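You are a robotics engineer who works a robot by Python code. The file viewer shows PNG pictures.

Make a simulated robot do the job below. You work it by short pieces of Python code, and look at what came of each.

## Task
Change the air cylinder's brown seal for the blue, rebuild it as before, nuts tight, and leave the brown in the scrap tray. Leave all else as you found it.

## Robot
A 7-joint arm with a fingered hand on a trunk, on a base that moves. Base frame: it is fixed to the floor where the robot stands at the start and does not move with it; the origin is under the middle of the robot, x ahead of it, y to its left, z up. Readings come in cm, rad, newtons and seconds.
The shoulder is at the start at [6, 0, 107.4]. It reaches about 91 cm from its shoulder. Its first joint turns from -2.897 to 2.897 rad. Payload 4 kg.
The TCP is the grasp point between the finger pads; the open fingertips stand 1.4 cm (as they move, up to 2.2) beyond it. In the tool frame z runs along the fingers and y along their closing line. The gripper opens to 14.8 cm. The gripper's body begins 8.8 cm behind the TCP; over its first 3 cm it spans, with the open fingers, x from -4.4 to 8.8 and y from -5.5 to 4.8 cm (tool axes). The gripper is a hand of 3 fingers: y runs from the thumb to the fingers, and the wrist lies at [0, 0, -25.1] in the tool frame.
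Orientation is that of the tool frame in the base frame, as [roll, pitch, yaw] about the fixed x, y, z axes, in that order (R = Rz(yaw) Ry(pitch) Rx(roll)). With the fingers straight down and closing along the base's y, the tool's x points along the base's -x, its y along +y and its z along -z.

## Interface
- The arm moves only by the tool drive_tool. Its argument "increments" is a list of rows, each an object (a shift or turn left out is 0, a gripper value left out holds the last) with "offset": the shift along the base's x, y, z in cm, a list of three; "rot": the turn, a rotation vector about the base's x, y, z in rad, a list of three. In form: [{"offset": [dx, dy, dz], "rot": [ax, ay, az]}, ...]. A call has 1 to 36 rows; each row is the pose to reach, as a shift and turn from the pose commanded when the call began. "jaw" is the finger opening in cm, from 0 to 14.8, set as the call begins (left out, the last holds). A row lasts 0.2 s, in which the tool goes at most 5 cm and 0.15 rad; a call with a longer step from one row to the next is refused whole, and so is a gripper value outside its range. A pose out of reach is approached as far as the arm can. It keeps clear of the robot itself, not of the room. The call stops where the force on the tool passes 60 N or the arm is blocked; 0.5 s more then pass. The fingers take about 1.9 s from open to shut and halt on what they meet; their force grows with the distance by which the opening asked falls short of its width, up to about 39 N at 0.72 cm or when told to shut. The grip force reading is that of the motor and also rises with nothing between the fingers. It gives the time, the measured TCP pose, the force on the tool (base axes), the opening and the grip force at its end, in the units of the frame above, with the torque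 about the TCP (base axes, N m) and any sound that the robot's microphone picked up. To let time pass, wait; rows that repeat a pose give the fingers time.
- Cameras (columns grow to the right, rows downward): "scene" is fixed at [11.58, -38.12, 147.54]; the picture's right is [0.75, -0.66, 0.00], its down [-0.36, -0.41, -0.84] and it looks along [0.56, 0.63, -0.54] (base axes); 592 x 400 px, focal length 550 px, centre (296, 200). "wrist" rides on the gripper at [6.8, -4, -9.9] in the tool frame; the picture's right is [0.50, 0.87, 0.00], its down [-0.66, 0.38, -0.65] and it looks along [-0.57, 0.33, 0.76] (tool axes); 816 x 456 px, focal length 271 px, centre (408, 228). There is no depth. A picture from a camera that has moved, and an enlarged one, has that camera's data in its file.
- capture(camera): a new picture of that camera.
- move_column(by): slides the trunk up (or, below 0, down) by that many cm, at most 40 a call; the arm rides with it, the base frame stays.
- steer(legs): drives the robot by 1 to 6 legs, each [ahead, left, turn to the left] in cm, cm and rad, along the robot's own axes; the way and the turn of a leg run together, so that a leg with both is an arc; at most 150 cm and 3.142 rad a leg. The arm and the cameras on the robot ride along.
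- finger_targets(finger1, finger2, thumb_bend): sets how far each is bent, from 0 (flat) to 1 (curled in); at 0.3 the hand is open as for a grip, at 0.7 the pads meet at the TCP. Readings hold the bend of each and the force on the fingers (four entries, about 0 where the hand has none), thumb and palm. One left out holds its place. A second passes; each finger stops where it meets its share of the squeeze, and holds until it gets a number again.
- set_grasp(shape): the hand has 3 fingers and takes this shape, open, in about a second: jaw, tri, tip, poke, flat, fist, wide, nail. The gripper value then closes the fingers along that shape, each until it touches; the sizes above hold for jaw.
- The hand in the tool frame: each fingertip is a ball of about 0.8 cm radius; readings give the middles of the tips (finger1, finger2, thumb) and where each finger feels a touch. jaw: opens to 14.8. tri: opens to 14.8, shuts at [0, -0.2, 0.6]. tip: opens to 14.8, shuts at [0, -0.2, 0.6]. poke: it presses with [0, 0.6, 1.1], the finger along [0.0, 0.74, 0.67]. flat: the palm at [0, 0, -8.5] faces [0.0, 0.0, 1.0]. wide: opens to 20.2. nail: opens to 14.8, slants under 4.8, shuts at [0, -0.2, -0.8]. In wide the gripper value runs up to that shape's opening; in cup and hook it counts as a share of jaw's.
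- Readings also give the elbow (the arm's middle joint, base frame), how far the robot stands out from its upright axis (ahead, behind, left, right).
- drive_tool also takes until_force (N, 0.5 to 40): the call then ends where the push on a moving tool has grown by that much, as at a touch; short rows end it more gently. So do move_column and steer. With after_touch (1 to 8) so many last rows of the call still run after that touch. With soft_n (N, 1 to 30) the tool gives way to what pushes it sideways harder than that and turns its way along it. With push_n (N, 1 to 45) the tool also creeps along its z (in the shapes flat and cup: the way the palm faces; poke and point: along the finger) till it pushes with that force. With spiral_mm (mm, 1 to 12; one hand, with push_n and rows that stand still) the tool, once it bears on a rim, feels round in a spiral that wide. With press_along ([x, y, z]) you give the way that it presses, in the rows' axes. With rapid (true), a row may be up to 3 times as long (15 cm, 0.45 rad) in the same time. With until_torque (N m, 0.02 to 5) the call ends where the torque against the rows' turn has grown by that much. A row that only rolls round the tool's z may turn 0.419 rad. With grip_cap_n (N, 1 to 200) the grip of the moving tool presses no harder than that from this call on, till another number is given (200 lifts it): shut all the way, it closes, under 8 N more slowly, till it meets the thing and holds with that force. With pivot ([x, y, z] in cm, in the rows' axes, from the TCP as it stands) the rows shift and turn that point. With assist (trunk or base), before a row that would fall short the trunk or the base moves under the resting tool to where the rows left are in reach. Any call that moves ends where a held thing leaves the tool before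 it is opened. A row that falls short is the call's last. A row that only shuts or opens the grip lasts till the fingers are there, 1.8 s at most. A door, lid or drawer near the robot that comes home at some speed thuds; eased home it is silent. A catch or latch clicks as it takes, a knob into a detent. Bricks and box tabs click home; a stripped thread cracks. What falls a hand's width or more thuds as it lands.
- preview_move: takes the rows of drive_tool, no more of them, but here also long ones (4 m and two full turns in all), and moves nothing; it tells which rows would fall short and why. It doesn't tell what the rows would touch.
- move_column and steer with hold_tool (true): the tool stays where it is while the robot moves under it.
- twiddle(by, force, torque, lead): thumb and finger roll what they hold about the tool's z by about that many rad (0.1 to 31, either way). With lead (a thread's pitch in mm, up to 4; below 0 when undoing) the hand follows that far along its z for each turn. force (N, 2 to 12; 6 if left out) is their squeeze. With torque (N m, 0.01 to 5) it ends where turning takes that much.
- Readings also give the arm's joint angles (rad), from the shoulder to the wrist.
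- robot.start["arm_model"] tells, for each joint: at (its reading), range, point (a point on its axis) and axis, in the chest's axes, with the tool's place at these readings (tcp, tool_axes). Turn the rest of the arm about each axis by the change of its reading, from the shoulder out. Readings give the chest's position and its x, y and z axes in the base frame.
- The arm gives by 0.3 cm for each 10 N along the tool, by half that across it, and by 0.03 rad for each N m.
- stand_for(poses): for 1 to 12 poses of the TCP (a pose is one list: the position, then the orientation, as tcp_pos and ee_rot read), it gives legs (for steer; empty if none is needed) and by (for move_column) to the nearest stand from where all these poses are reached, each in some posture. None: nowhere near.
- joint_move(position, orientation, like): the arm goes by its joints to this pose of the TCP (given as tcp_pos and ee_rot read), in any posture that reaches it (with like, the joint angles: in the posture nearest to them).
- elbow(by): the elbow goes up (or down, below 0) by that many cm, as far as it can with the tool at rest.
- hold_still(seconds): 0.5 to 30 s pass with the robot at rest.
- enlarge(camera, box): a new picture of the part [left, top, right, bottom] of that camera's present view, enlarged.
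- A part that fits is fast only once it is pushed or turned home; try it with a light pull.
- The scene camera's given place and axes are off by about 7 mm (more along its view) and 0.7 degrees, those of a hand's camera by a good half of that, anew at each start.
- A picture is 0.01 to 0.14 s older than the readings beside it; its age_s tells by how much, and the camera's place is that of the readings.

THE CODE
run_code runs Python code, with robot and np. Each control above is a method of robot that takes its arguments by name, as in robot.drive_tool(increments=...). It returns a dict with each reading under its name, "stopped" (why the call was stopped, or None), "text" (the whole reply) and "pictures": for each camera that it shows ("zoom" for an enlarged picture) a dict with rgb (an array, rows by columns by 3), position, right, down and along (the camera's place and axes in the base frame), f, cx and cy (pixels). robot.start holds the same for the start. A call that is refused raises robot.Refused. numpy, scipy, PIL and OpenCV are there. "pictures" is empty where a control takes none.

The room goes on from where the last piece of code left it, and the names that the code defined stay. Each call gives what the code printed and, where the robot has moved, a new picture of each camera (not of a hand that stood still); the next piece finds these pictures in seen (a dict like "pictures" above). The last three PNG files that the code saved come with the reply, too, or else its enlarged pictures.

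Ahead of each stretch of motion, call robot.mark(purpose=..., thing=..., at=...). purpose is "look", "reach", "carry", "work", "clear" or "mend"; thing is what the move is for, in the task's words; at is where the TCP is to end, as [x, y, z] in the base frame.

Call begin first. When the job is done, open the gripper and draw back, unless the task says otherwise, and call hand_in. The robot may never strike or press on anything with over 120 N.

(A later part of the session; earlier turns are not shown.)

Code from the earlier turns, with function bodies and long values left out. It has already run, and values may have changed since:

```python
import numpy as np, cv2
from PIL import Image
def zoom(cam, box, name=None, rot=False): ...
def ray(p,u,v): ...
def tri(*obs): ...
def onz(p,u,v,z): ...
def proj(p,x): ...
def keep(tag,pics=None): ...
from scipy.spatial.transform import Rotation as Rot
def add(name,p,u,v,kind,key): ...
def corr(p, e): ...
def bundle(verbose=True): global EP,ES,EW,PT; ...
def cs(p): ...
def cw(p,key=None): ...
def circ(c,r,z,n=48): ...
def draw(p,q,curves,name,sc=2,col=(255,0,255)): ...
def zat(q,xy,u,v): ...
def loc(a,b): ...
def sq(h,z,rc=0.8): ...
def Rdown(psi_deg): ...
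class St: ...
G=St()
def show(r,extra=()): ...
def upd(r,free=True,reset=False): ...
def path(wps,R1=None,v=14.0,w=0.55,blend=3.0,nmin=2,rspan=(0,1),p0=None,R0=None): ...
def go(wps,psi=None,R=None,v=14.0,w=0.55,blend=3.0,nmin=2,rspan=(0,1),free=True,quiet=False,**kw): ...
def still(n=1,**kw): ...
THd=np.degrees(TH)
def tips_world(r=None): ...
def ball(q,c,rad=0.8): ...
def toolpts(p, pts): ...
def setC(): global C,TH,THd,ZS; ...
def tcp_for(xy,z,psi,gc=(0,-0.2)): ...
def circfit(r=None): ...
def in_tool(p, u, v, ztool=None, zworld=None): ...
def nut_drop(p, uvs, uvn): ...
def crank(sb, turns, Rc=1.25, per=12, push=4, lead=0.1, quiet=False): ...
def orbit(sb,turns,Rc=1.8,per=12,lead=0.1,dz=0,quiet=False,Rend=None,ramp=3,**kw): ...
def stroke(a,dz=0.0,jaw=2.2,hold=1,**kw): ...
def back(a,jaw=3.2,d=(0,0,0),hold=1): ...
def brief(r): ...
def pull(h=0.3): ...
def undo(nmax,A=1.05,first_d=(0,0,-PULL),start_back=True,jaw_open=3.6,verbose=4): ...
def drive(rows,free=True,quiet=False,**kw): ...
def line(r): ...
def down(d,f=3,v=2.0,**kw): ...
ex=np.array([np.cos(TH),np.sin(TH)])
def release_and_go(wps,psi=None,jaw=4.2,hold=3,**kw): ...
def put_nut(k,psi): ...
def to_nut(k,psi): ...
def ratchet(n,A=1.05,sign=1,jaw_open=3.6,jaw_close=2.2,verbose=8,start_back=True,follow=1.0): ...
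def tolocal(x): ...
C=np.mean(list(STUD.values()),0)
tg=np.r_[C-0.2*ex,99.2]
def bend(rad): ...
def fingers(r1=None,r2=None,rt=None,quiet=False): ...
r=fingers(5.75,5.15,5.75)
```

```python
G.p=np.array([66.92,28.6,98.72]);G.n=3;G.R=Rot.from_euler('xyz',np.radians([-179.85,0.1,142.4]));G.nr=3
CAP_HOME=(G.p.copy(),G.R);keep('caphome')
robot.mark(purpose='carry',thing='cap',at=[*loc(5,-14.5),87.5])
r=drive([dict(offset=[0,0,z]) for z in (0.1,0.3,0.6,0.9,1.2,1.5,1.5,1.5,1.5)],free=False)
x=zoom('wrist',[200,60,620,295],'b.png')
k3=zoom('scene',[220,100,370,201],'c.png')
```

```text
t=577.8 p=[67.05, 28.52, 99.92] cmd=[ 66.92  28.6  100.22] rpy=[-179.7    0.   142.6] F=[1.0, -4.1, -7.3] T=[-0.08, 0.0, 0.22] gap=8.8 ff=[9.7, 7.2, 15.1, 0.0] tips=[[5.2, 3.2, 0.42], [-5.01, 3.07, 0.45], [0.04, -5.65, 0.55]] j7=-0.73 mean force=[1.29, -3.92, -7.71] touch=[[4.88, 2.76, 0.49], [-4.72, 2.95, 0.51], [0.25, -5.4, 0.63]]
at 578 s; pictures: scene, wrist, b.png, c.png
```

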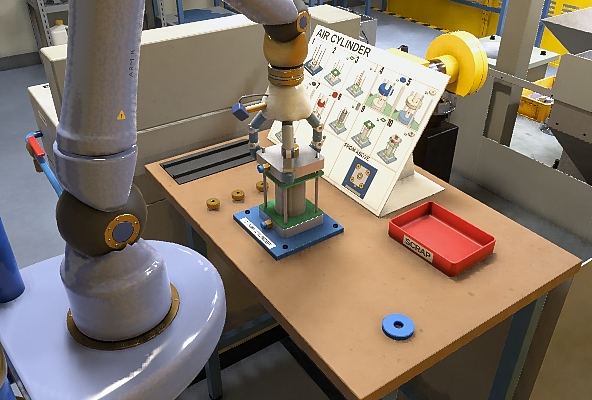

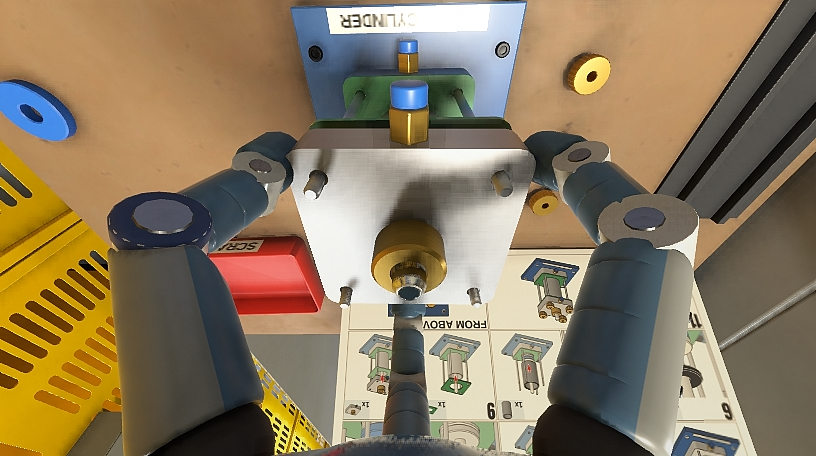

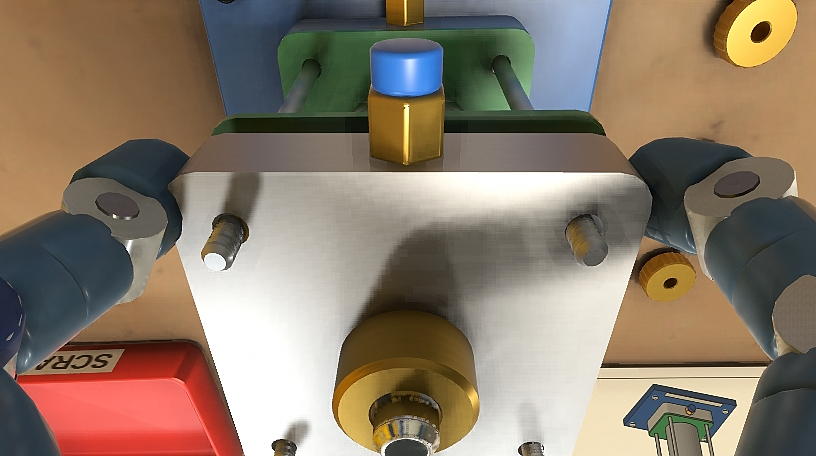

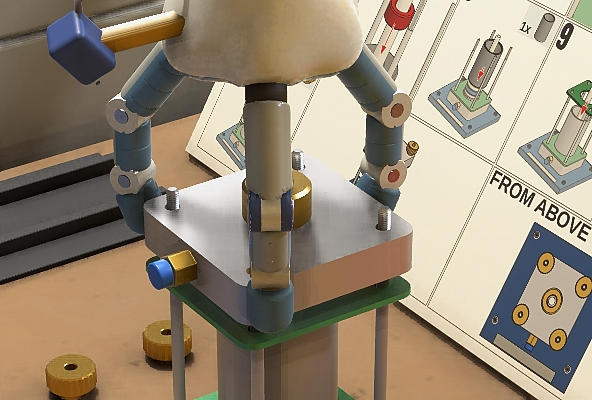

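```python
rows=[dict(offset=[0.03*min(1,z/0.6),-0.12*min(1,z/0.6),z],rot=[0,0,0.008*min(1,z/0.6)]) for z in (0.25,0.6,1.0,1.5,2.1,2.8,3.5,4.2,4.9,5.6,6.2,6.7,7.0,7.0,7.0,7.0)]
r=drive(rows,free=False)
cap_held=zoom('wrist',[200,60,620,340],'b.png');keep('capheld')
k3=zoom('scene',[220,70,370,201],'c.png')
```

```text
t=580.2 p=[66.89, 28.64, 104.78] cmd=[ 66.89  28.64 104.78] rpy=[-179.7    0.   142.6] F=[-0.1, 0.2, 0.3] T=[-0.01, 0.03, -0.03] gap=8.46 ff=[0.0, 0.0, 0.1, 0.1] tips=[[5.06, 2.92, 0.66], [-3.72, 2.09, 0.4], [0.04, -5.65, 0.55]] j7=-0.74 STOP:stopped in row 10: the held thing left the tool; the commanded pose is now the measured on
at 580 s; pictures: scene, wrist, b.png, c.png
```

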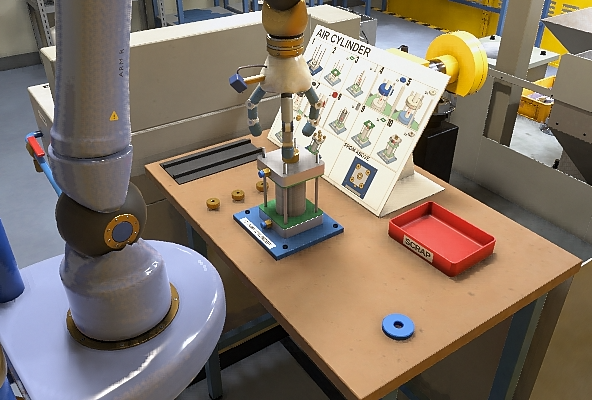

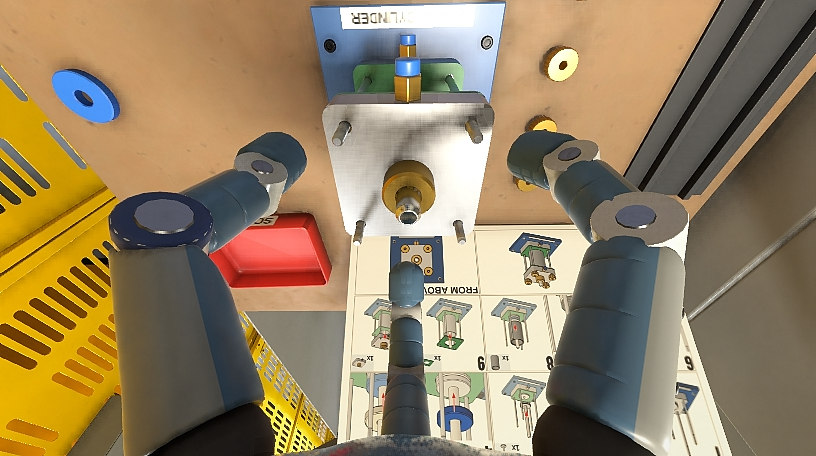

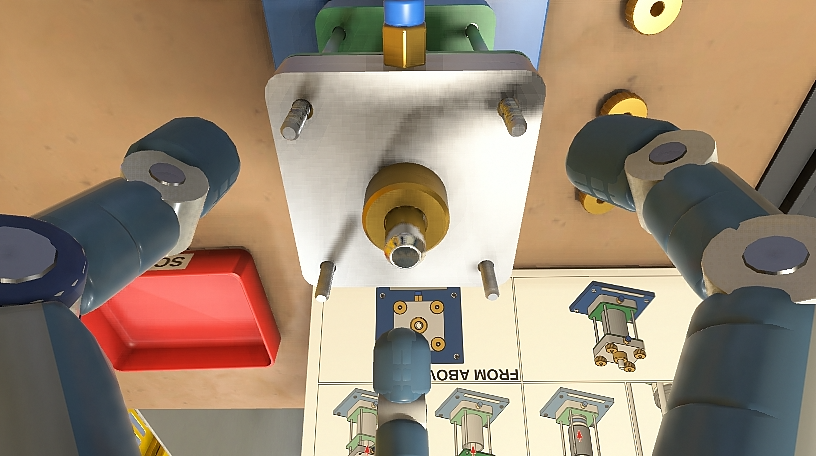

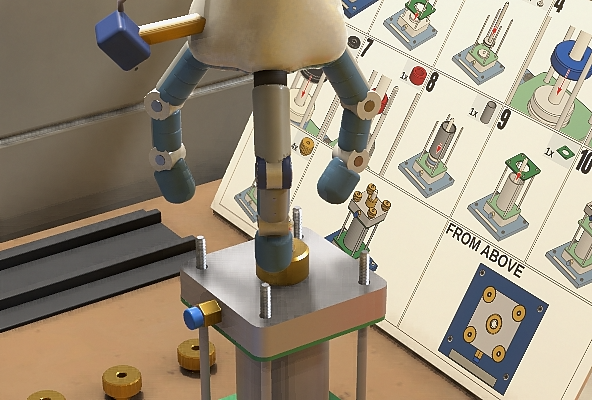

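```python
G.p=np.array([66.92,28.6,104.78]);G.n=2
psiC=135+THd
dF=np.array([np.cos(np.radians(225+THd)),np.sin(np.radians(225+THd))])
tg=np.r_[C+0.85*dF,99.25]
robot.mark(purpose='mend',thing='cap',at=list(tg))
r=drive([dict(offset=[0,0,0])]*1+path([[tg[0],tg[1],103.2],tg],Rdown(psiC),v=4,blend=1,rspan=(0,0.45)),jaw=12.6)
r=still(1,jaw=9.2,grip_cap_n=18,free=False)
r=still(3,free=False);print(r['finger_force'],r['bend'])
ref_cap=zoom('wrist',[200,60,620,340],'b.png')
k3=zoom('scene',[220,100,370,201],'c.png')
```

```text
t=583.2 p=[67.18, 27.97, 99.43] cmd=[67.23 27.97 99.31] rpy=[-179.8   -0.2  128.6] F=[0.1, -0.5, -0.2] T=[-0.01, 0.02, 0.02] gap=12.55 ff=[0.1, 0.1, 0.0, 0.0] tips=[[6.09, 3.42, 0.61], [-6.14, 3.55, 0.62], [0.02, -7.09, 0.62]] j7=-0.515
t=584.5 p=[67.35, 27.81, 99.5] cmd=[67.23 27.97 99.31] rpy=[179.9  -0.1 128.9] F=[8.7, 0.7, 3.4] T=[-0.01, -0.11, 0.38] gap=9.49 ff=[16.7, 14.2, 14.2, 0.0] tips=[[4.69, 3.18, 0.56], [-4.4, 3.0, 0.57], [0.04, -5.73, 0.59]] j7=-0.522 mean force=[2.75, 0.82, 0.91] touch=[[4.52, 3.17, 0.6], [-4.27, 2.79, 0.6], [0.03, -5.73, 0.67]]
t=585.6 p=[67.33, 27.79, 99.48] cmd=[67.23 27.97 99.31] rpy=[179.9   0.  129. ] F=[7.7, 1.6, 1.9] T=[0.13, 0.14, 0.11] gap=9.35 ff=[12.7, 11.6, 10.9, 0.0] tips=[[4.57, 3.27, 0.45], [-4.4, 2.96, 0.53], [-0.04, -5.79, 0.54]] j7=-0.522 mean force=[8.27, 0.73, 2.28] touch=[[4.5, 3.11, 0.43], [-4.29, 2.89, 0.53], [-0.01, -5.44, 0.51]]
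13.5 [0.44, 0.46, 0.45]
at 586 s; pictures: scene, wrist, b.png, c.png
```

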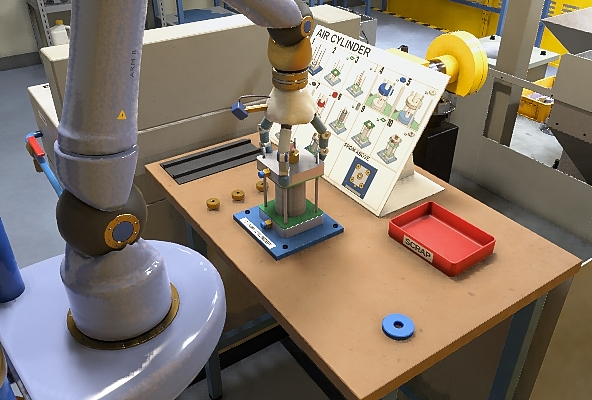

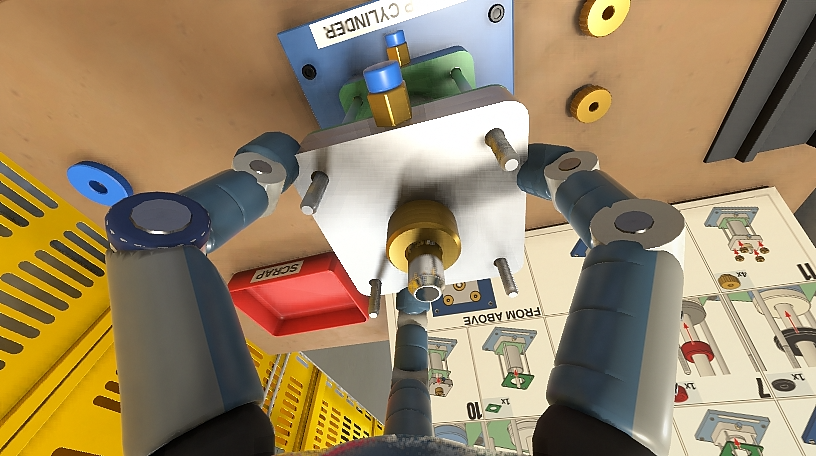

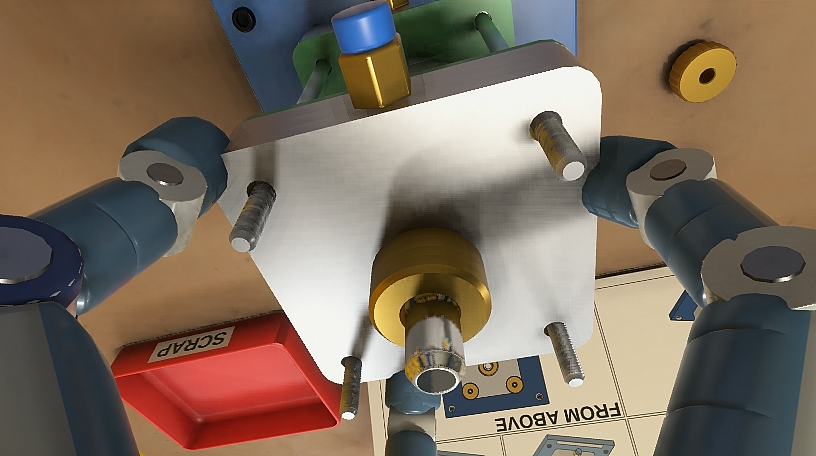

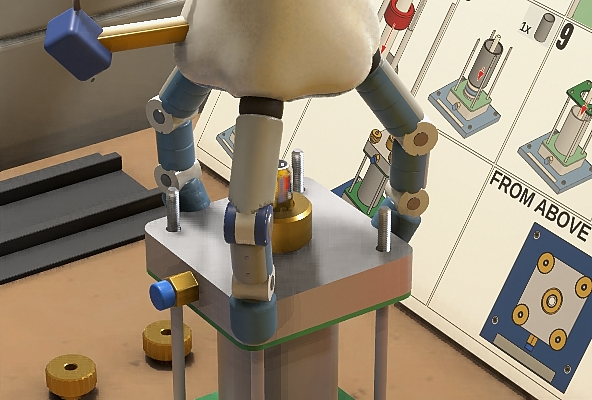

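```python
robot.mark(purpose='carry',thing='cap',at=[*loc(5,-14.5),87.5])
rows=[dict(offset=[0.28*min(1,z/0.3),0.03*min(1,z/0.3),z]) for z in (0.1,0.35,0.7,1.1,1.5,1.9,2.0,2.0,2.0)]
r=drive(rows,free=False)
e1=zoom('scene',[240,125,339,192]);f1=zoom('wrist',[280,70,550,221])
r=still(8,free=False)
e2=zoom('scene',[240,125,339,192]);f2=zoom('wrist',[280,70,550,221])
Image.fromarray(np.hstack([e1['rgb'],e2['rgb']])).save('a.png');Image.fromarray(np.vstack([f1['rgb'],f2['rgb']])).save('b.png')
```

```text
t=587.4 p=[67.56, 27.87, 100.88] cmd=[ 67.56  27.87 100.88] rpy=[-180.    -0.2  128.8] F=[-0.7, 0.2, 0.4] T=[0.02, 0.03, 0.01] gap=9.24 ff=[0.2, 0.0, 0.1, 0.0] tips=[[4.65, 2.71, 0.69], [-4.74, 2.64, 0.56], [-0.01, -5.5, 0.61]] j7=-0.525 STOP:stopped in row 7: the held thing left the tool; the commanded pose is now the measured one
t=589.1 p=[67.56, 27.86, 100.88] cmd=[ 67.56  27.87 100.88] rpy=[-180.    -0.2  128.8] F=[0.3, -0.7, 2.3] T=[0.1, 0.05, -0.02] gap=9.26 ff=[0.0, 0.2, 0.1, 0.1] tips=[[4.69, 2.71, 0.58], [-4.74, 2.64, 0.56], [-0.04, -5.4, 0.67]] j7=-0.525 mean force=[-0.06, 0.02, 1.03]
at 589 s; pictures: scene, wrist, a.png, b.png
```

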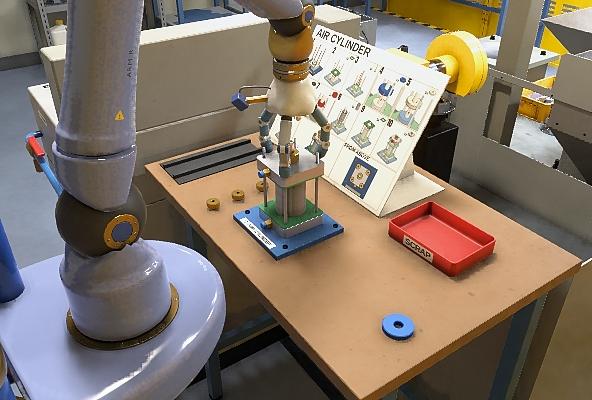

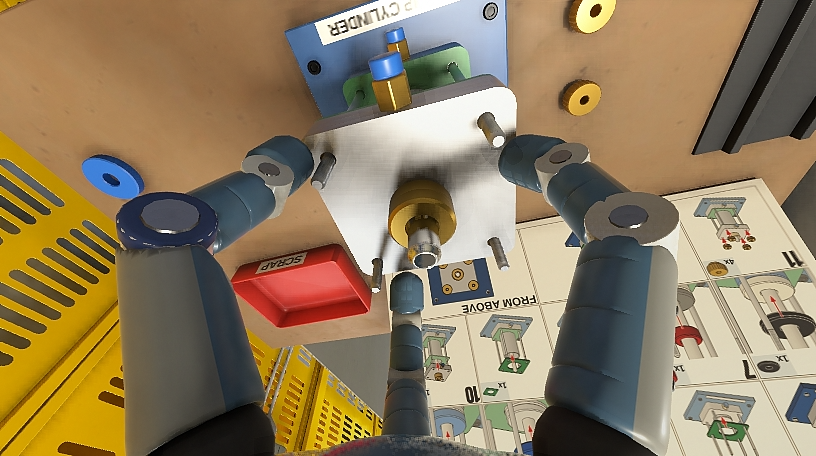

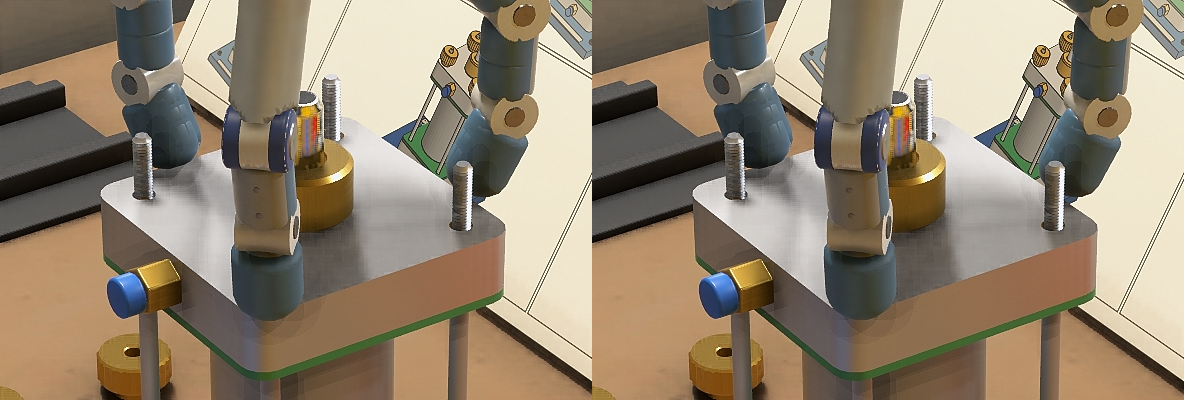

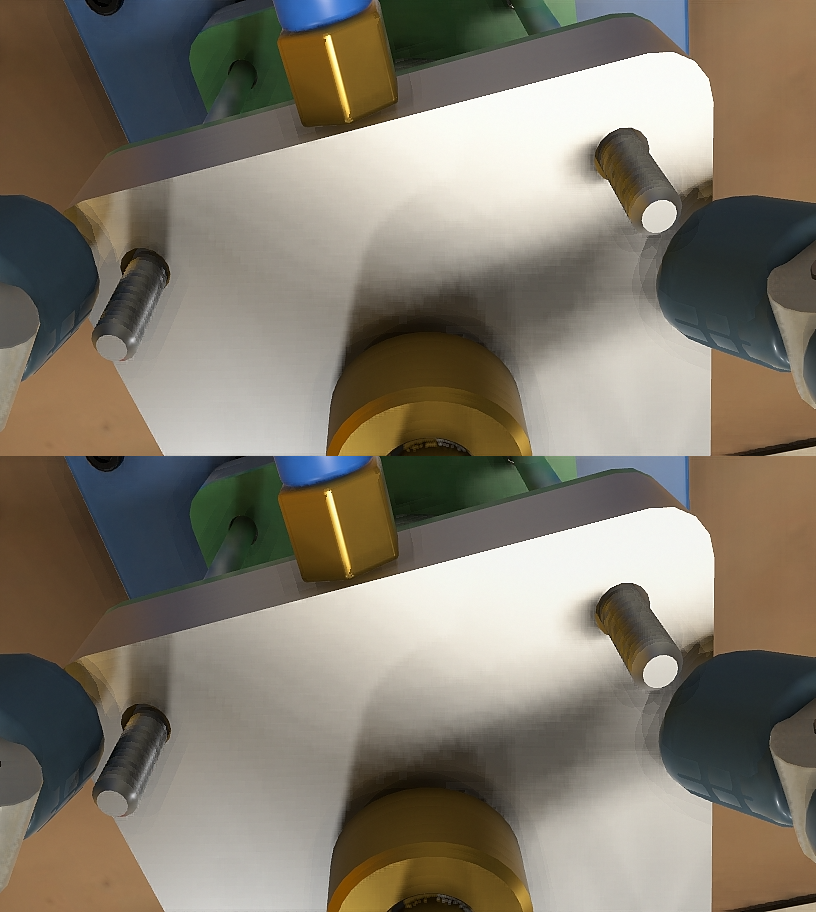

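```python
robot.mark(purpose='mend',thing='cap',at=[*(C-1.1*ex),98.65])
tg=np.r_[C-1.1*ex,98.65]
r=drive([dict(offset=[0,0,0.1])]*3+path([[tg[0],tg[1],100.9],tg],Rdown(143.6),v=3,blend=0.6,rspan=(0,0.5)),jaw=12.8,grip_cap_n=200)
r=fingers(5.6,5.3,5.6)
r=still(3,free=False)
k3=zoom('scene',[220,100,370,201],'c.png')
```

```text
t=592.1 p=[66.82, 28.55, 98.76] cmd=[66.82 28.59 98.71] rpy=[-180.    -0.1  144.3] F=[-0.3, -0.4, 0.2] T=[0.0, -0.02, -0.03] gap=12.82 ff=[0.1, 0.0, 0.0, 0.0] tips=[[6.18, 3.57, 0.63], [-6.22, 3.66, 0.58], [0.02, -7.12, 0.63]] j7=-0.761
t=593.4 p=[66.93, 28.51, 98.63] cmd=[66.82 28.59 98.71] rpy=[179.9   0.1 144.2] F=[3.8, -1.8, 0.0] T=[-0.01, -0.05, 0.06] gap=8.53 ff=[10.0, 13.2, 12.9, 0.0] tips=[[5.09, 2.94, 0.55], [-4.99, 2.94, 0.55], [-0.03, -5.58, 0.39]] j7=-0.763 mean force=[1.82, -0.92, -0.07] touch=[[5.01, 2.91, 0.49], [-4.8, 2.91, 0.47], [0.28, -5.21, 0.41]] 17.9 [0.42, 0.43, 0.44]
t=594.1 p=[66.99, 28.55, 98.68] cmd=[66.82 28.59 98.71] rpy=[-179.6    0.1  144.3] F=[4.0, -1.7, 1.3] T=[-0.22, 0.11, 0.13] gap=8.48 ff=[11.2, 13.8, 13.7, 0.0] tips=[[5.23, 3.0, 0.57], [-4.99, 2.94, 0.55], [-0.03, -5.52, 0.72]] j7=-0.757 mean force=[3.88, -2.04, 0.6] touch=[[4.97, 2.83, 0.54], [-4.79, 2.9, 0.51], [0.27, -5.13, 0.78]]
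at 594 s; pictures: scene, wrist, c.png
```

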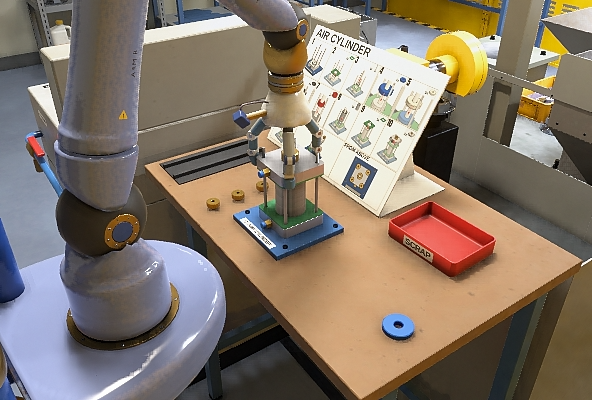

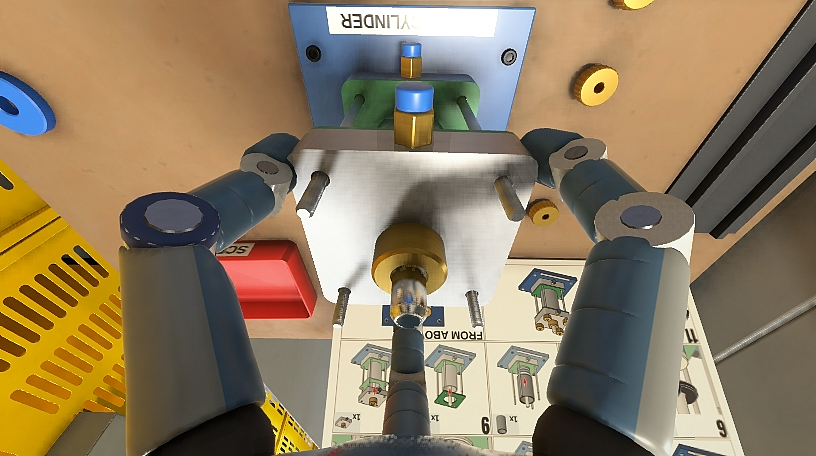

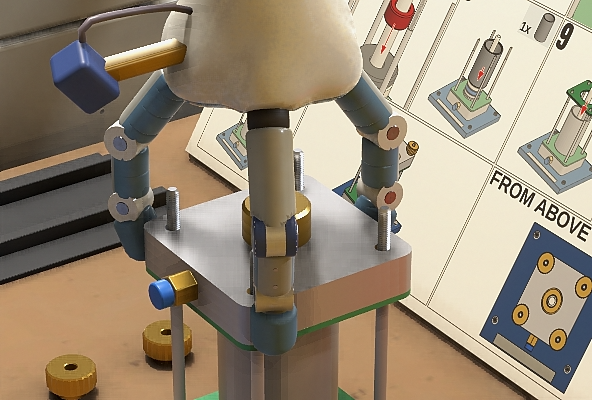

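```python
robot.mark(purpose='carry',thing='cap',at=[*loc(5,-14.5),87.5])
CAP_HOME=(G.p.copy(),G.R)
r=drive([dict(offset=[0.12,-0.06,0.15]),dict(offset=[0.14,-0.07,0.45]),dict(offset=[0.14,-0.07,0.8])]+[dict(offset=[0.14,-0.07,0.8])]*2,free=False)
ims=[zoom('scene',[240,115,339,182])['rgb']]
if not r['stopped']:
    r=drive([dict(offset=[0,0,z]) for z in (0.3,0.6,0.9,1.2,1.2,1.2)],free=False)
    ims.append(zoom('scene',[240,115,339,182])['rgb'])
Image.fromarray(np.hstack(ims)).save('a.png')
x=zoom('wrist',[200,60,620,340],'b.png')
```

```text
t=595.3 p=[67.1, 28.58, 99.25] cmd=[66.96 28.52 99.51] rpy=[-179.8   -0.1  144.4] F=[4.0, -2.4, -6.9] T=[0.0, -0.02, 0.13] gap=8.5 ff=[11.0, 13.2, 14.3, 0.0] tips=[[5.23, 3.0, 0.57], [-4.93, 2.87, 0.55], [-0.03, -5.52, 0.72]] j7=-0.766 mean force=[4.2, -1.44, -7.02] touch=[[4.99, 2.82, 0.64], [-4.76, 2.85, 0.63], [0.16, -5.09, 0.6]]
t=596.6 p=[67.02, 28.47, 100.47] cmd=[ 66.96  28.52 100.71] rpy=[-179.9   -0.2  144.4] F=[5.3, -0.8, -6.3] T=[0.03, 0.0, 0.11] gap=8.53 ff=[11.4, 13.1, 13.9, 0.1] tips=[[5.23, 3.0, 0.57], [-4.93, 2.87, 0.55], [-0.03, -5.52, 0.72]] j7=-0.771 mean force=[3.85, -1.58, -6.83] touch=[[5.07, 2.76, 0.57], [-4.73, 2.76, 0.62], [0.11, -5.17, 0.58]]
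at 597 s; pictures: scene, wrist, a.png, b.png
```

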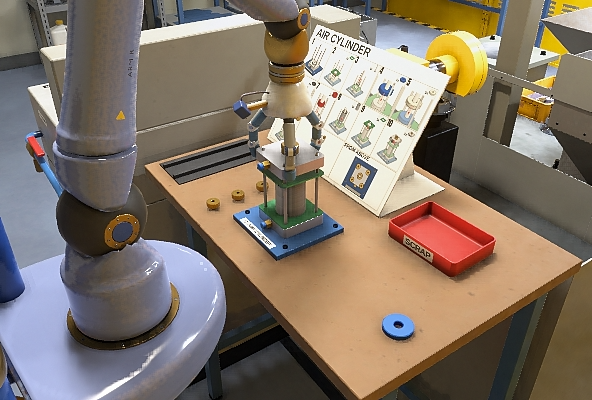

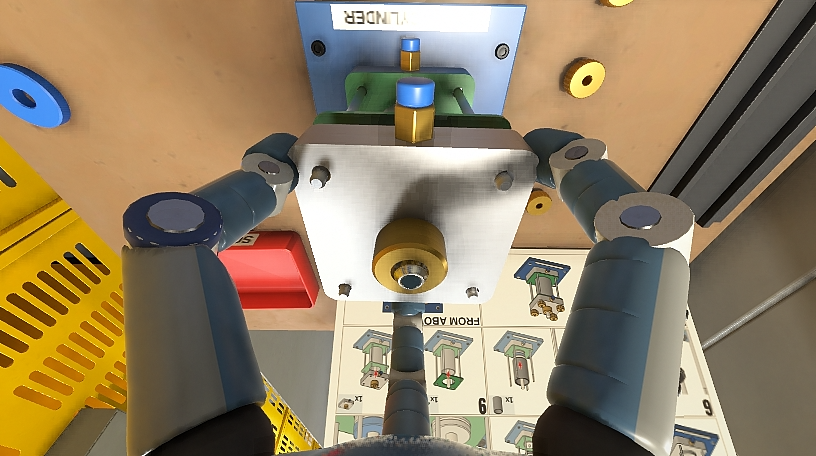

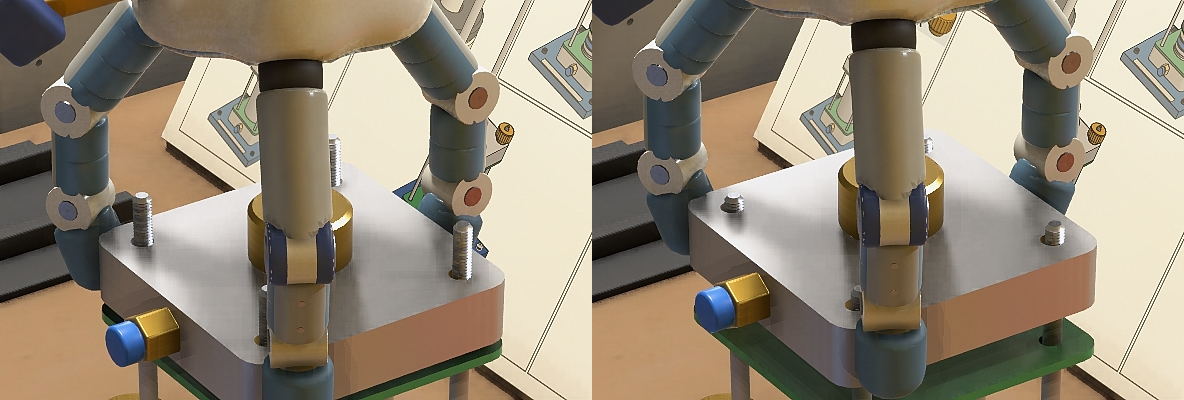

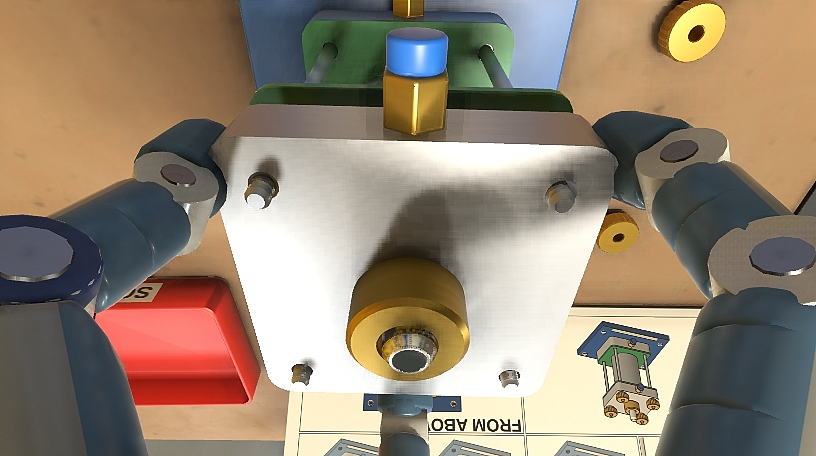

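```python
def lift_null(steps,dz,gain=0.045,gz=0.08,maxd=0.25):
    for i in range(steps):
        r=G.last;F=np.array(r.get('mean force',r['ft_force']));Tz=r['torque'][2]
        d=np.clip(F[:2]*gain,-maxd,maxd)*(np.linalg.norm(F[:2])>0.7);a=float(np.clip(Tz*gz,-0.012,0.012))*(abs(Tz)>0.045)
        n=max(2,int(np.ceil(abs(dz)/0.35)))
        rows=[dict(offset=[float(d[0]*min(1,(k+1)/2)),float(d[1]*min(1,(k+1)/2)),dz*(k+1)/n],rot=[0,0,a*min(1,(k+1)/2)]) for k in range(n)]
        r=drive(rows+[rows[-1]]*2,free=False,quiet=True)
        print(f"z={r['tcp_pos'][2]} cmd={G.p} yaw={np.degrees(r['ee_rot'][2]):.1f} F={r.get('mean force')} T={r['torque']} ff={[r['finger forces'][i] for i in (0,1,4)]} tips={r['fingertips']} touch={r.get('touch')} {r['stopped'] or ''}")
        if r['stopped']: return False
    return True
lift_null(3,0.45)
x=zoom('scene',[240,105,339,172],'a.png')
x=zoom('wrist',[200,60,620,340],'b.png')
```

```text
z=100.95 cmd=[ 67.14  28.45 101.16] yaw=144.2 F=[1.0, -0.77, -6.14] T=[0.04, 0.07, 0.05] ff=[11.2, 12.2, 13.8] tips=[[5.23, 3.0, 0.57], [-4.8, 2.84, 0.55], [-0.03, -5.52, 0.72]] touch=[[5.17, 2.85, 0.68], [-4.57, 2.72, 0.57], [0.17, -5.18, 0.47]] 
z=101.42 cmd=[ 67.18  28.41 101.61] yaw=144.7 F=[3.73, -0.69, -6.36] T=[0.0, 0.05, 0.03] ff=[11.5, 12.6, 13.6] tips=[[5.23, 3.0, 0.57], [-4.8, 2.84, 0.55], [-0.03, -5.52, 0.72]] touch=[[5.1, 2.8, 0.53], [-4.57, 2.7, 0.6], [0.18, -5.19, 0.54]] 
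z=102.02 cmd=[ 67.35  28.38 102.06] yaw=144.7 F=[-0.24, 0.1, -5.74] T=[-0.02, 0.02, -0.01] ff=[11.4, 11.1, 13.3] tips=[[5.23, 3.0, 0.57], [-4.68, 2.66, 0.55], [-0.03, -5.52, 0.72]] touch=[[5.08, 2.84, 0.61], [-4.5, 2.65, 0.58], [0.26, -5.24, 0.43]]
at 599 s; pictures: scene, wrist, a.png, b.png
```

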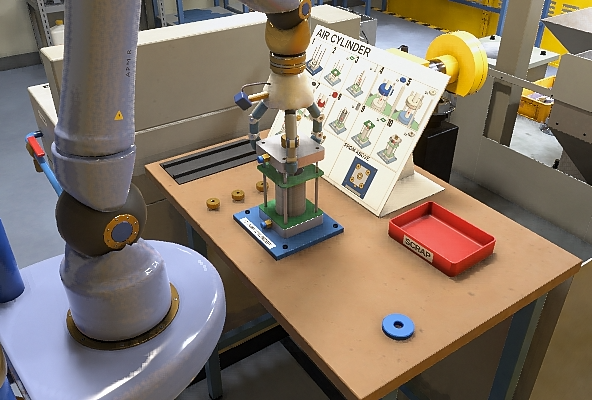

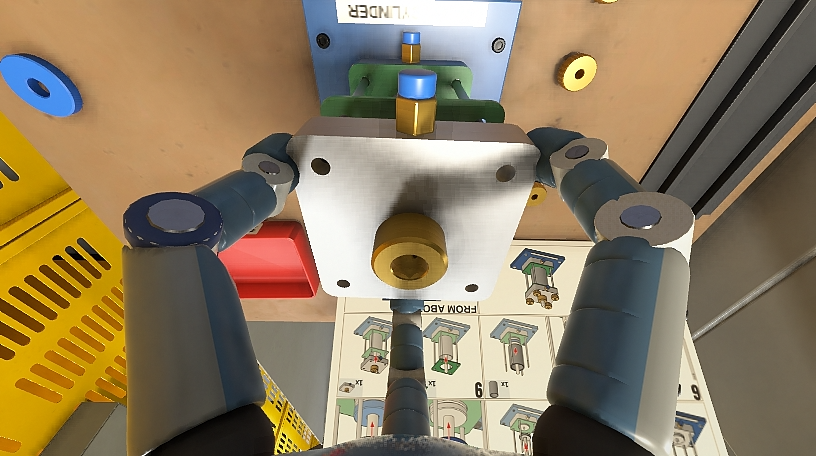

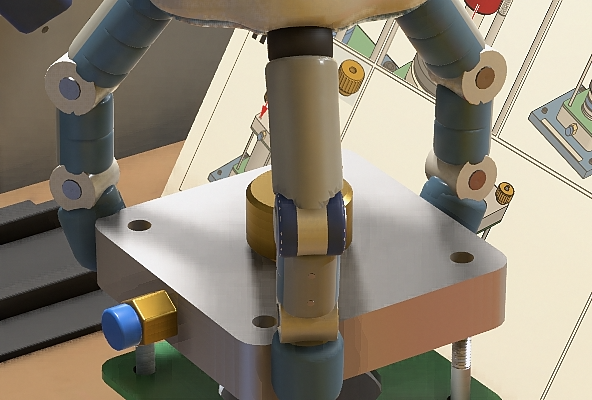

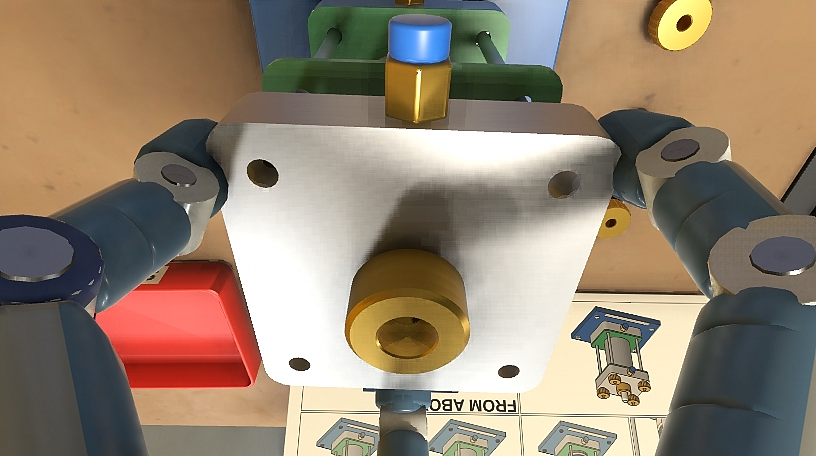

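```python
g0=zoom('wrist',[200,60,620,340])
lift_null(2,1.0)
g1=zoom('wrist',[200,60,620,340],'b.png')
x=zoom('scene',[230,85,350,185],'a.png')
```

```text
z=103.15 cmd=[ 67.35  28.38 103.06] yaw=144.7 F=[1.3, -1.39, -5.94] T=[-0.01, -0.02, -0.04] ff=[11.5, 10.7, 13.6] tips=[[5.09, 3.21, 0.56], [-4.57, 2.65, 0.54], [-0.03, -5.52, 0.72]] touch=[[5.14, 2.82, 0.64], [-4.35, 2.65, 0.62], [0.18, -5.2, 0.54]] 
z=104.04 cmd=[ 67.41  28.32 104.06] yaw=144.7 F=[0.23, 0.18, -5.8] T=[-0.04, 0.04, 0.01] ff=[11.7, 10.7, 13.3] tips=[[5.09, 3.21, 0.56], [-4.57, 2.65, 0.54], [-0.03, -5.52, 0.72]] touch=[[5.11, 2.78, 0.59], [-4.39, 2.66, 0.59], [0.18, -5.21, 0.49]]
at 602 s; pictures: scene, wrist, b.png, a.png
```

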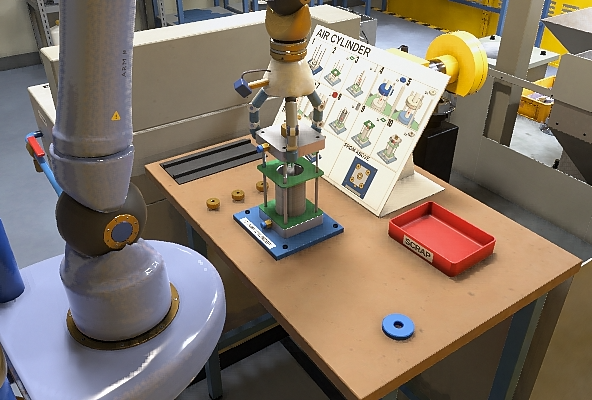

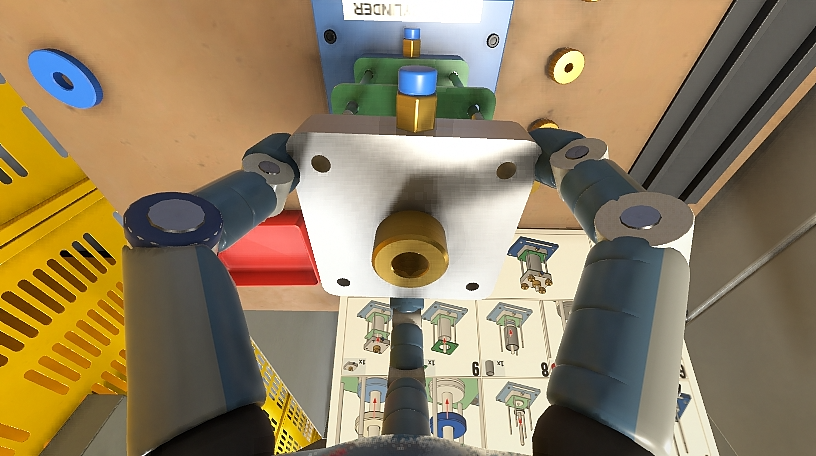

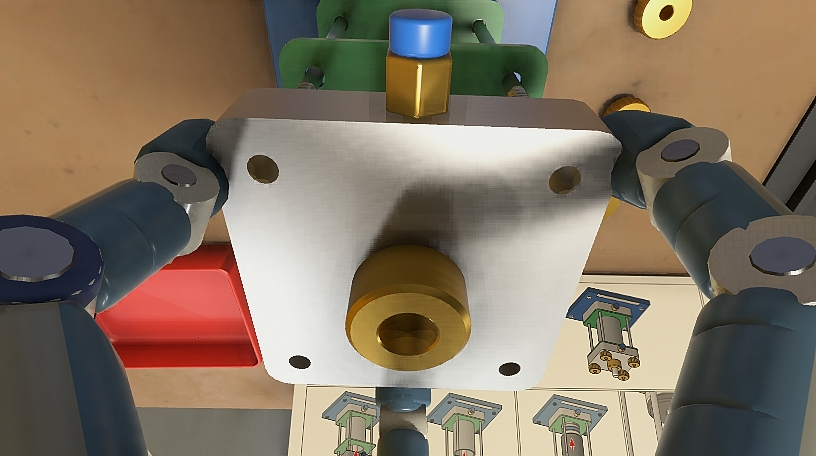

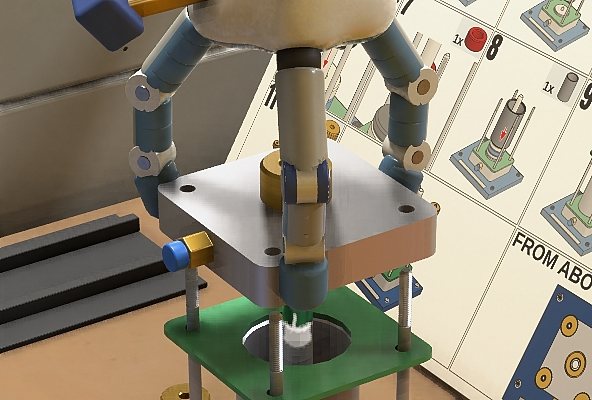

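```python
CAP_ALIGN=(G.p.copy(),G.R,g1)
CAPSPOT=loc(3.4,-16.5)
robot.mark(purpose='carry',thing='cap',at=[*CAPSPOT,87.2])
p=G.p.copy()
mid=loc(2.0,-13.5)
r=go([[p[0],p[1],107.6],[*mid,107.4],[*CAPSPOT,100],[*CAPSPOT,88.8]],v=7.5,blend=[0.7,4,4],free=False)
g2=zoom('wrist',[200,60,620,340],'b.png')
x=zoom('scene',[290,190,430,285],'a.png')
```

```text
t=606.8 p=[69.49, 11.64, 88.72] cmd=[69.4  11.71 88.8 ] rpy=[-179.8   -0.1  144.7] F=[0.3, 0.6, -6.0] T=[-0.02, 0.03, 0.01] gap=8.56 ff=[11.9, 10.5, 13.1, 0.0] tips=[[5.09, 3.21, 0.56], [-4.54, 2.58, 0.56], [-0.03, -5.52, 0.72]] j7=-1.257 touch=[[5.17, 2.83, 0.63], [-4.37, 2.56, 0.58], [0.18, -5.17, 0.61]]
at 607 s; pictures: scene, wrist, b.png, a.png
```

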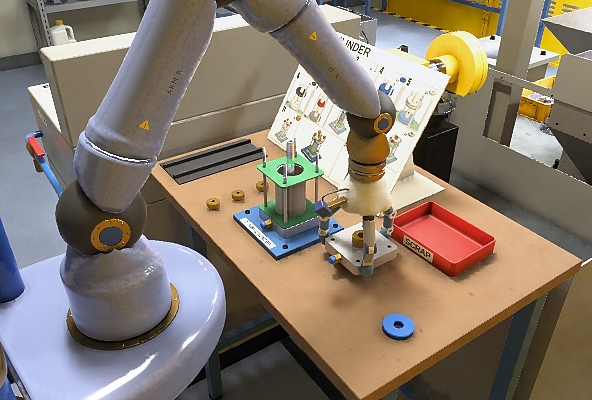

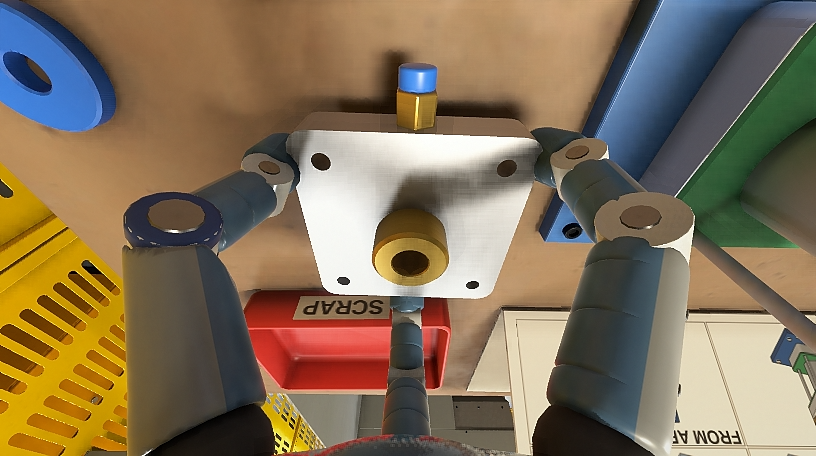

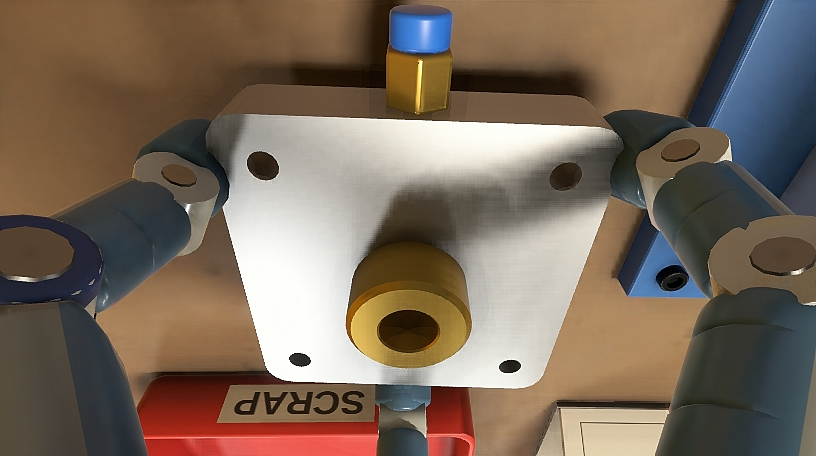

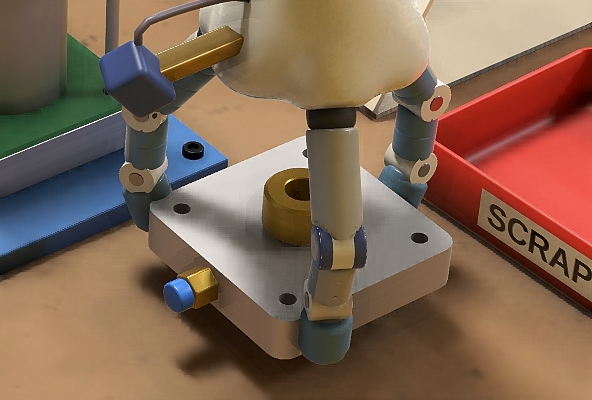

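```python
r=down(2.6,5)
CAP_PUT=(G.p.copy(),G.R)
g3=zoom('wrist',[200,60,620,340],'b.png')
x=zoom('scene',[305,215,425,296],'a.png')
```

```text
t=608.6 p=[69.4, 11.68, 87.16] cmd=[69.4  11.71 87.16] rpy=[-179.8   -0.1  144.7] F=[0.3, -0.3, -4.1] T=[0.01, 0.02, 0.03] gap=8.59 ff=[11.8, 10.6, 13.3, 0.0] tips=[[5.09, 3.21, 0.56], [-4.54, 2.58, 0.56], [-0.03, -5.52, 0.72]] j7=-1.253 touch=[[5.12, 2.78, 0.59], [-4.31, 2.43, 0.57], [0.09, -5.22, 0.69]] STOP:stopped in row 6: the force on the tool changed by as much as was asked; the commanded pos
at 609 s; pictures: scene, wrist, b.png, a.png
```

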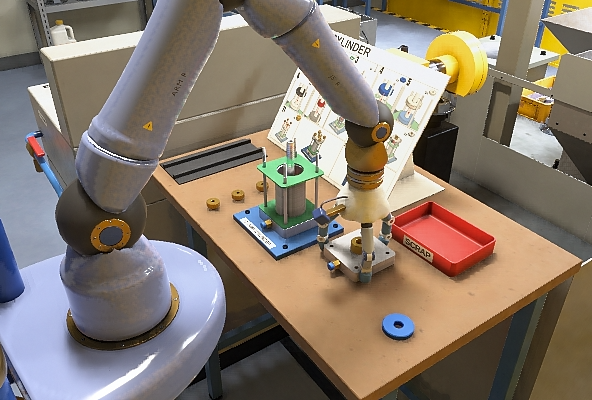

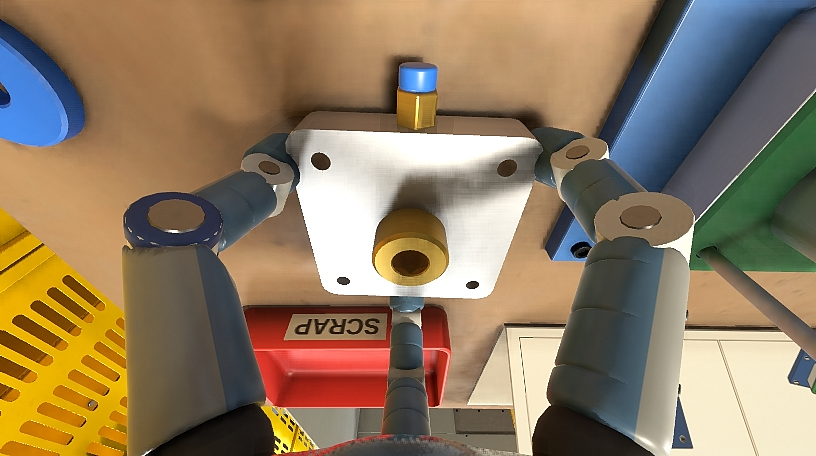

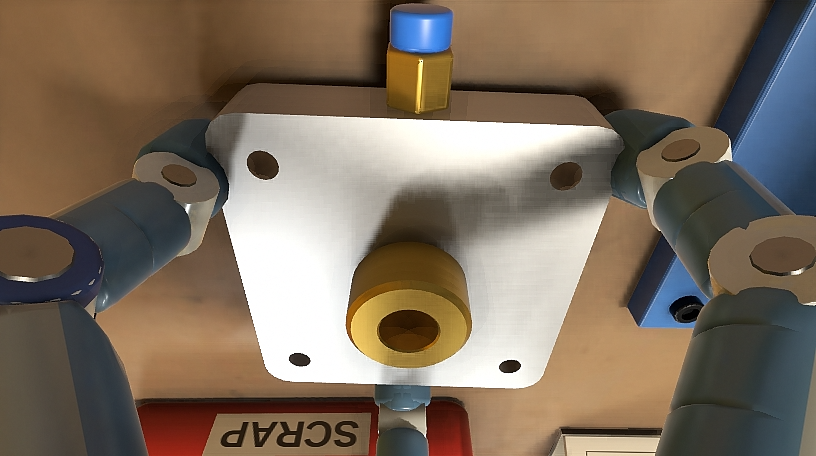

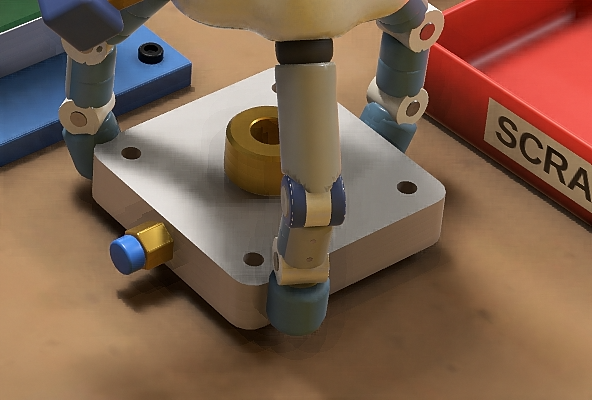

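```python
robot.mark(purpose='clear',thing='cap',at=[*G.p[:2],92])
r=drive([dict(offset=[0,0,-0.12])],free=False,quiet=True)
CAP_PUT=(G.p.copy(),G.R)
r=still(2,jaw=12.6,free=True)
cap_rest=zoom('wrist',[200,60,620,340],'a.png')
tg=np.r_[C-0.9*ex,98.0]
robot.mark(purpose='reach',thing='gasket',at=list(tg))
p=G.p.copy()
r=go([[p[0],p[1],106.5],[tg[0],tg[1],106.5],tg],psi=143.6,v=12,blend=[3,2.5],grip_cap_n=5)
x=zoom('wrist',[200,60,620,340],'b.png')
k3=zoom('scene',[230,125,350,206],'c.png')
```

```text
t=610.8 p=[69.27, 11.75, 87.1] cmd=[69.36 11.73 87.06] rpy=[-179.9   -0.1  144.7] F=[-0.3, -0.4, -0.3] T=[0.02, 0.01, -0.01] gap=12.53 ff=[0.0, 0.0, 0.0, 0.0] tips=[[6.18, 3.66, 0.57], [-6.07, 3.47, 0.6], [-0.06, -7.09, 0.65]] j7=-1.258 mean force=[0.32, 0.19, 0.11]
t=614.9 p=[66.88, 28.57, 98.09] cmd=[66.99 28.59 98.02] rpy=[-180.     0.   143.9] F=[-0.1, 0.9, 0.9] T=[-0.01, 0.0, 0.0] gap=12.53 ff=[0.1, 0.0, 0.0, 0.1] tips=[[6.18, 3.66, 0.57], [-6.15, 3.47, 0.48], [-0.06, -7.09, 0.65]] j7=-0.752
at 615 s; pictures: scene, wrist, a.png, b.png, c.png
```

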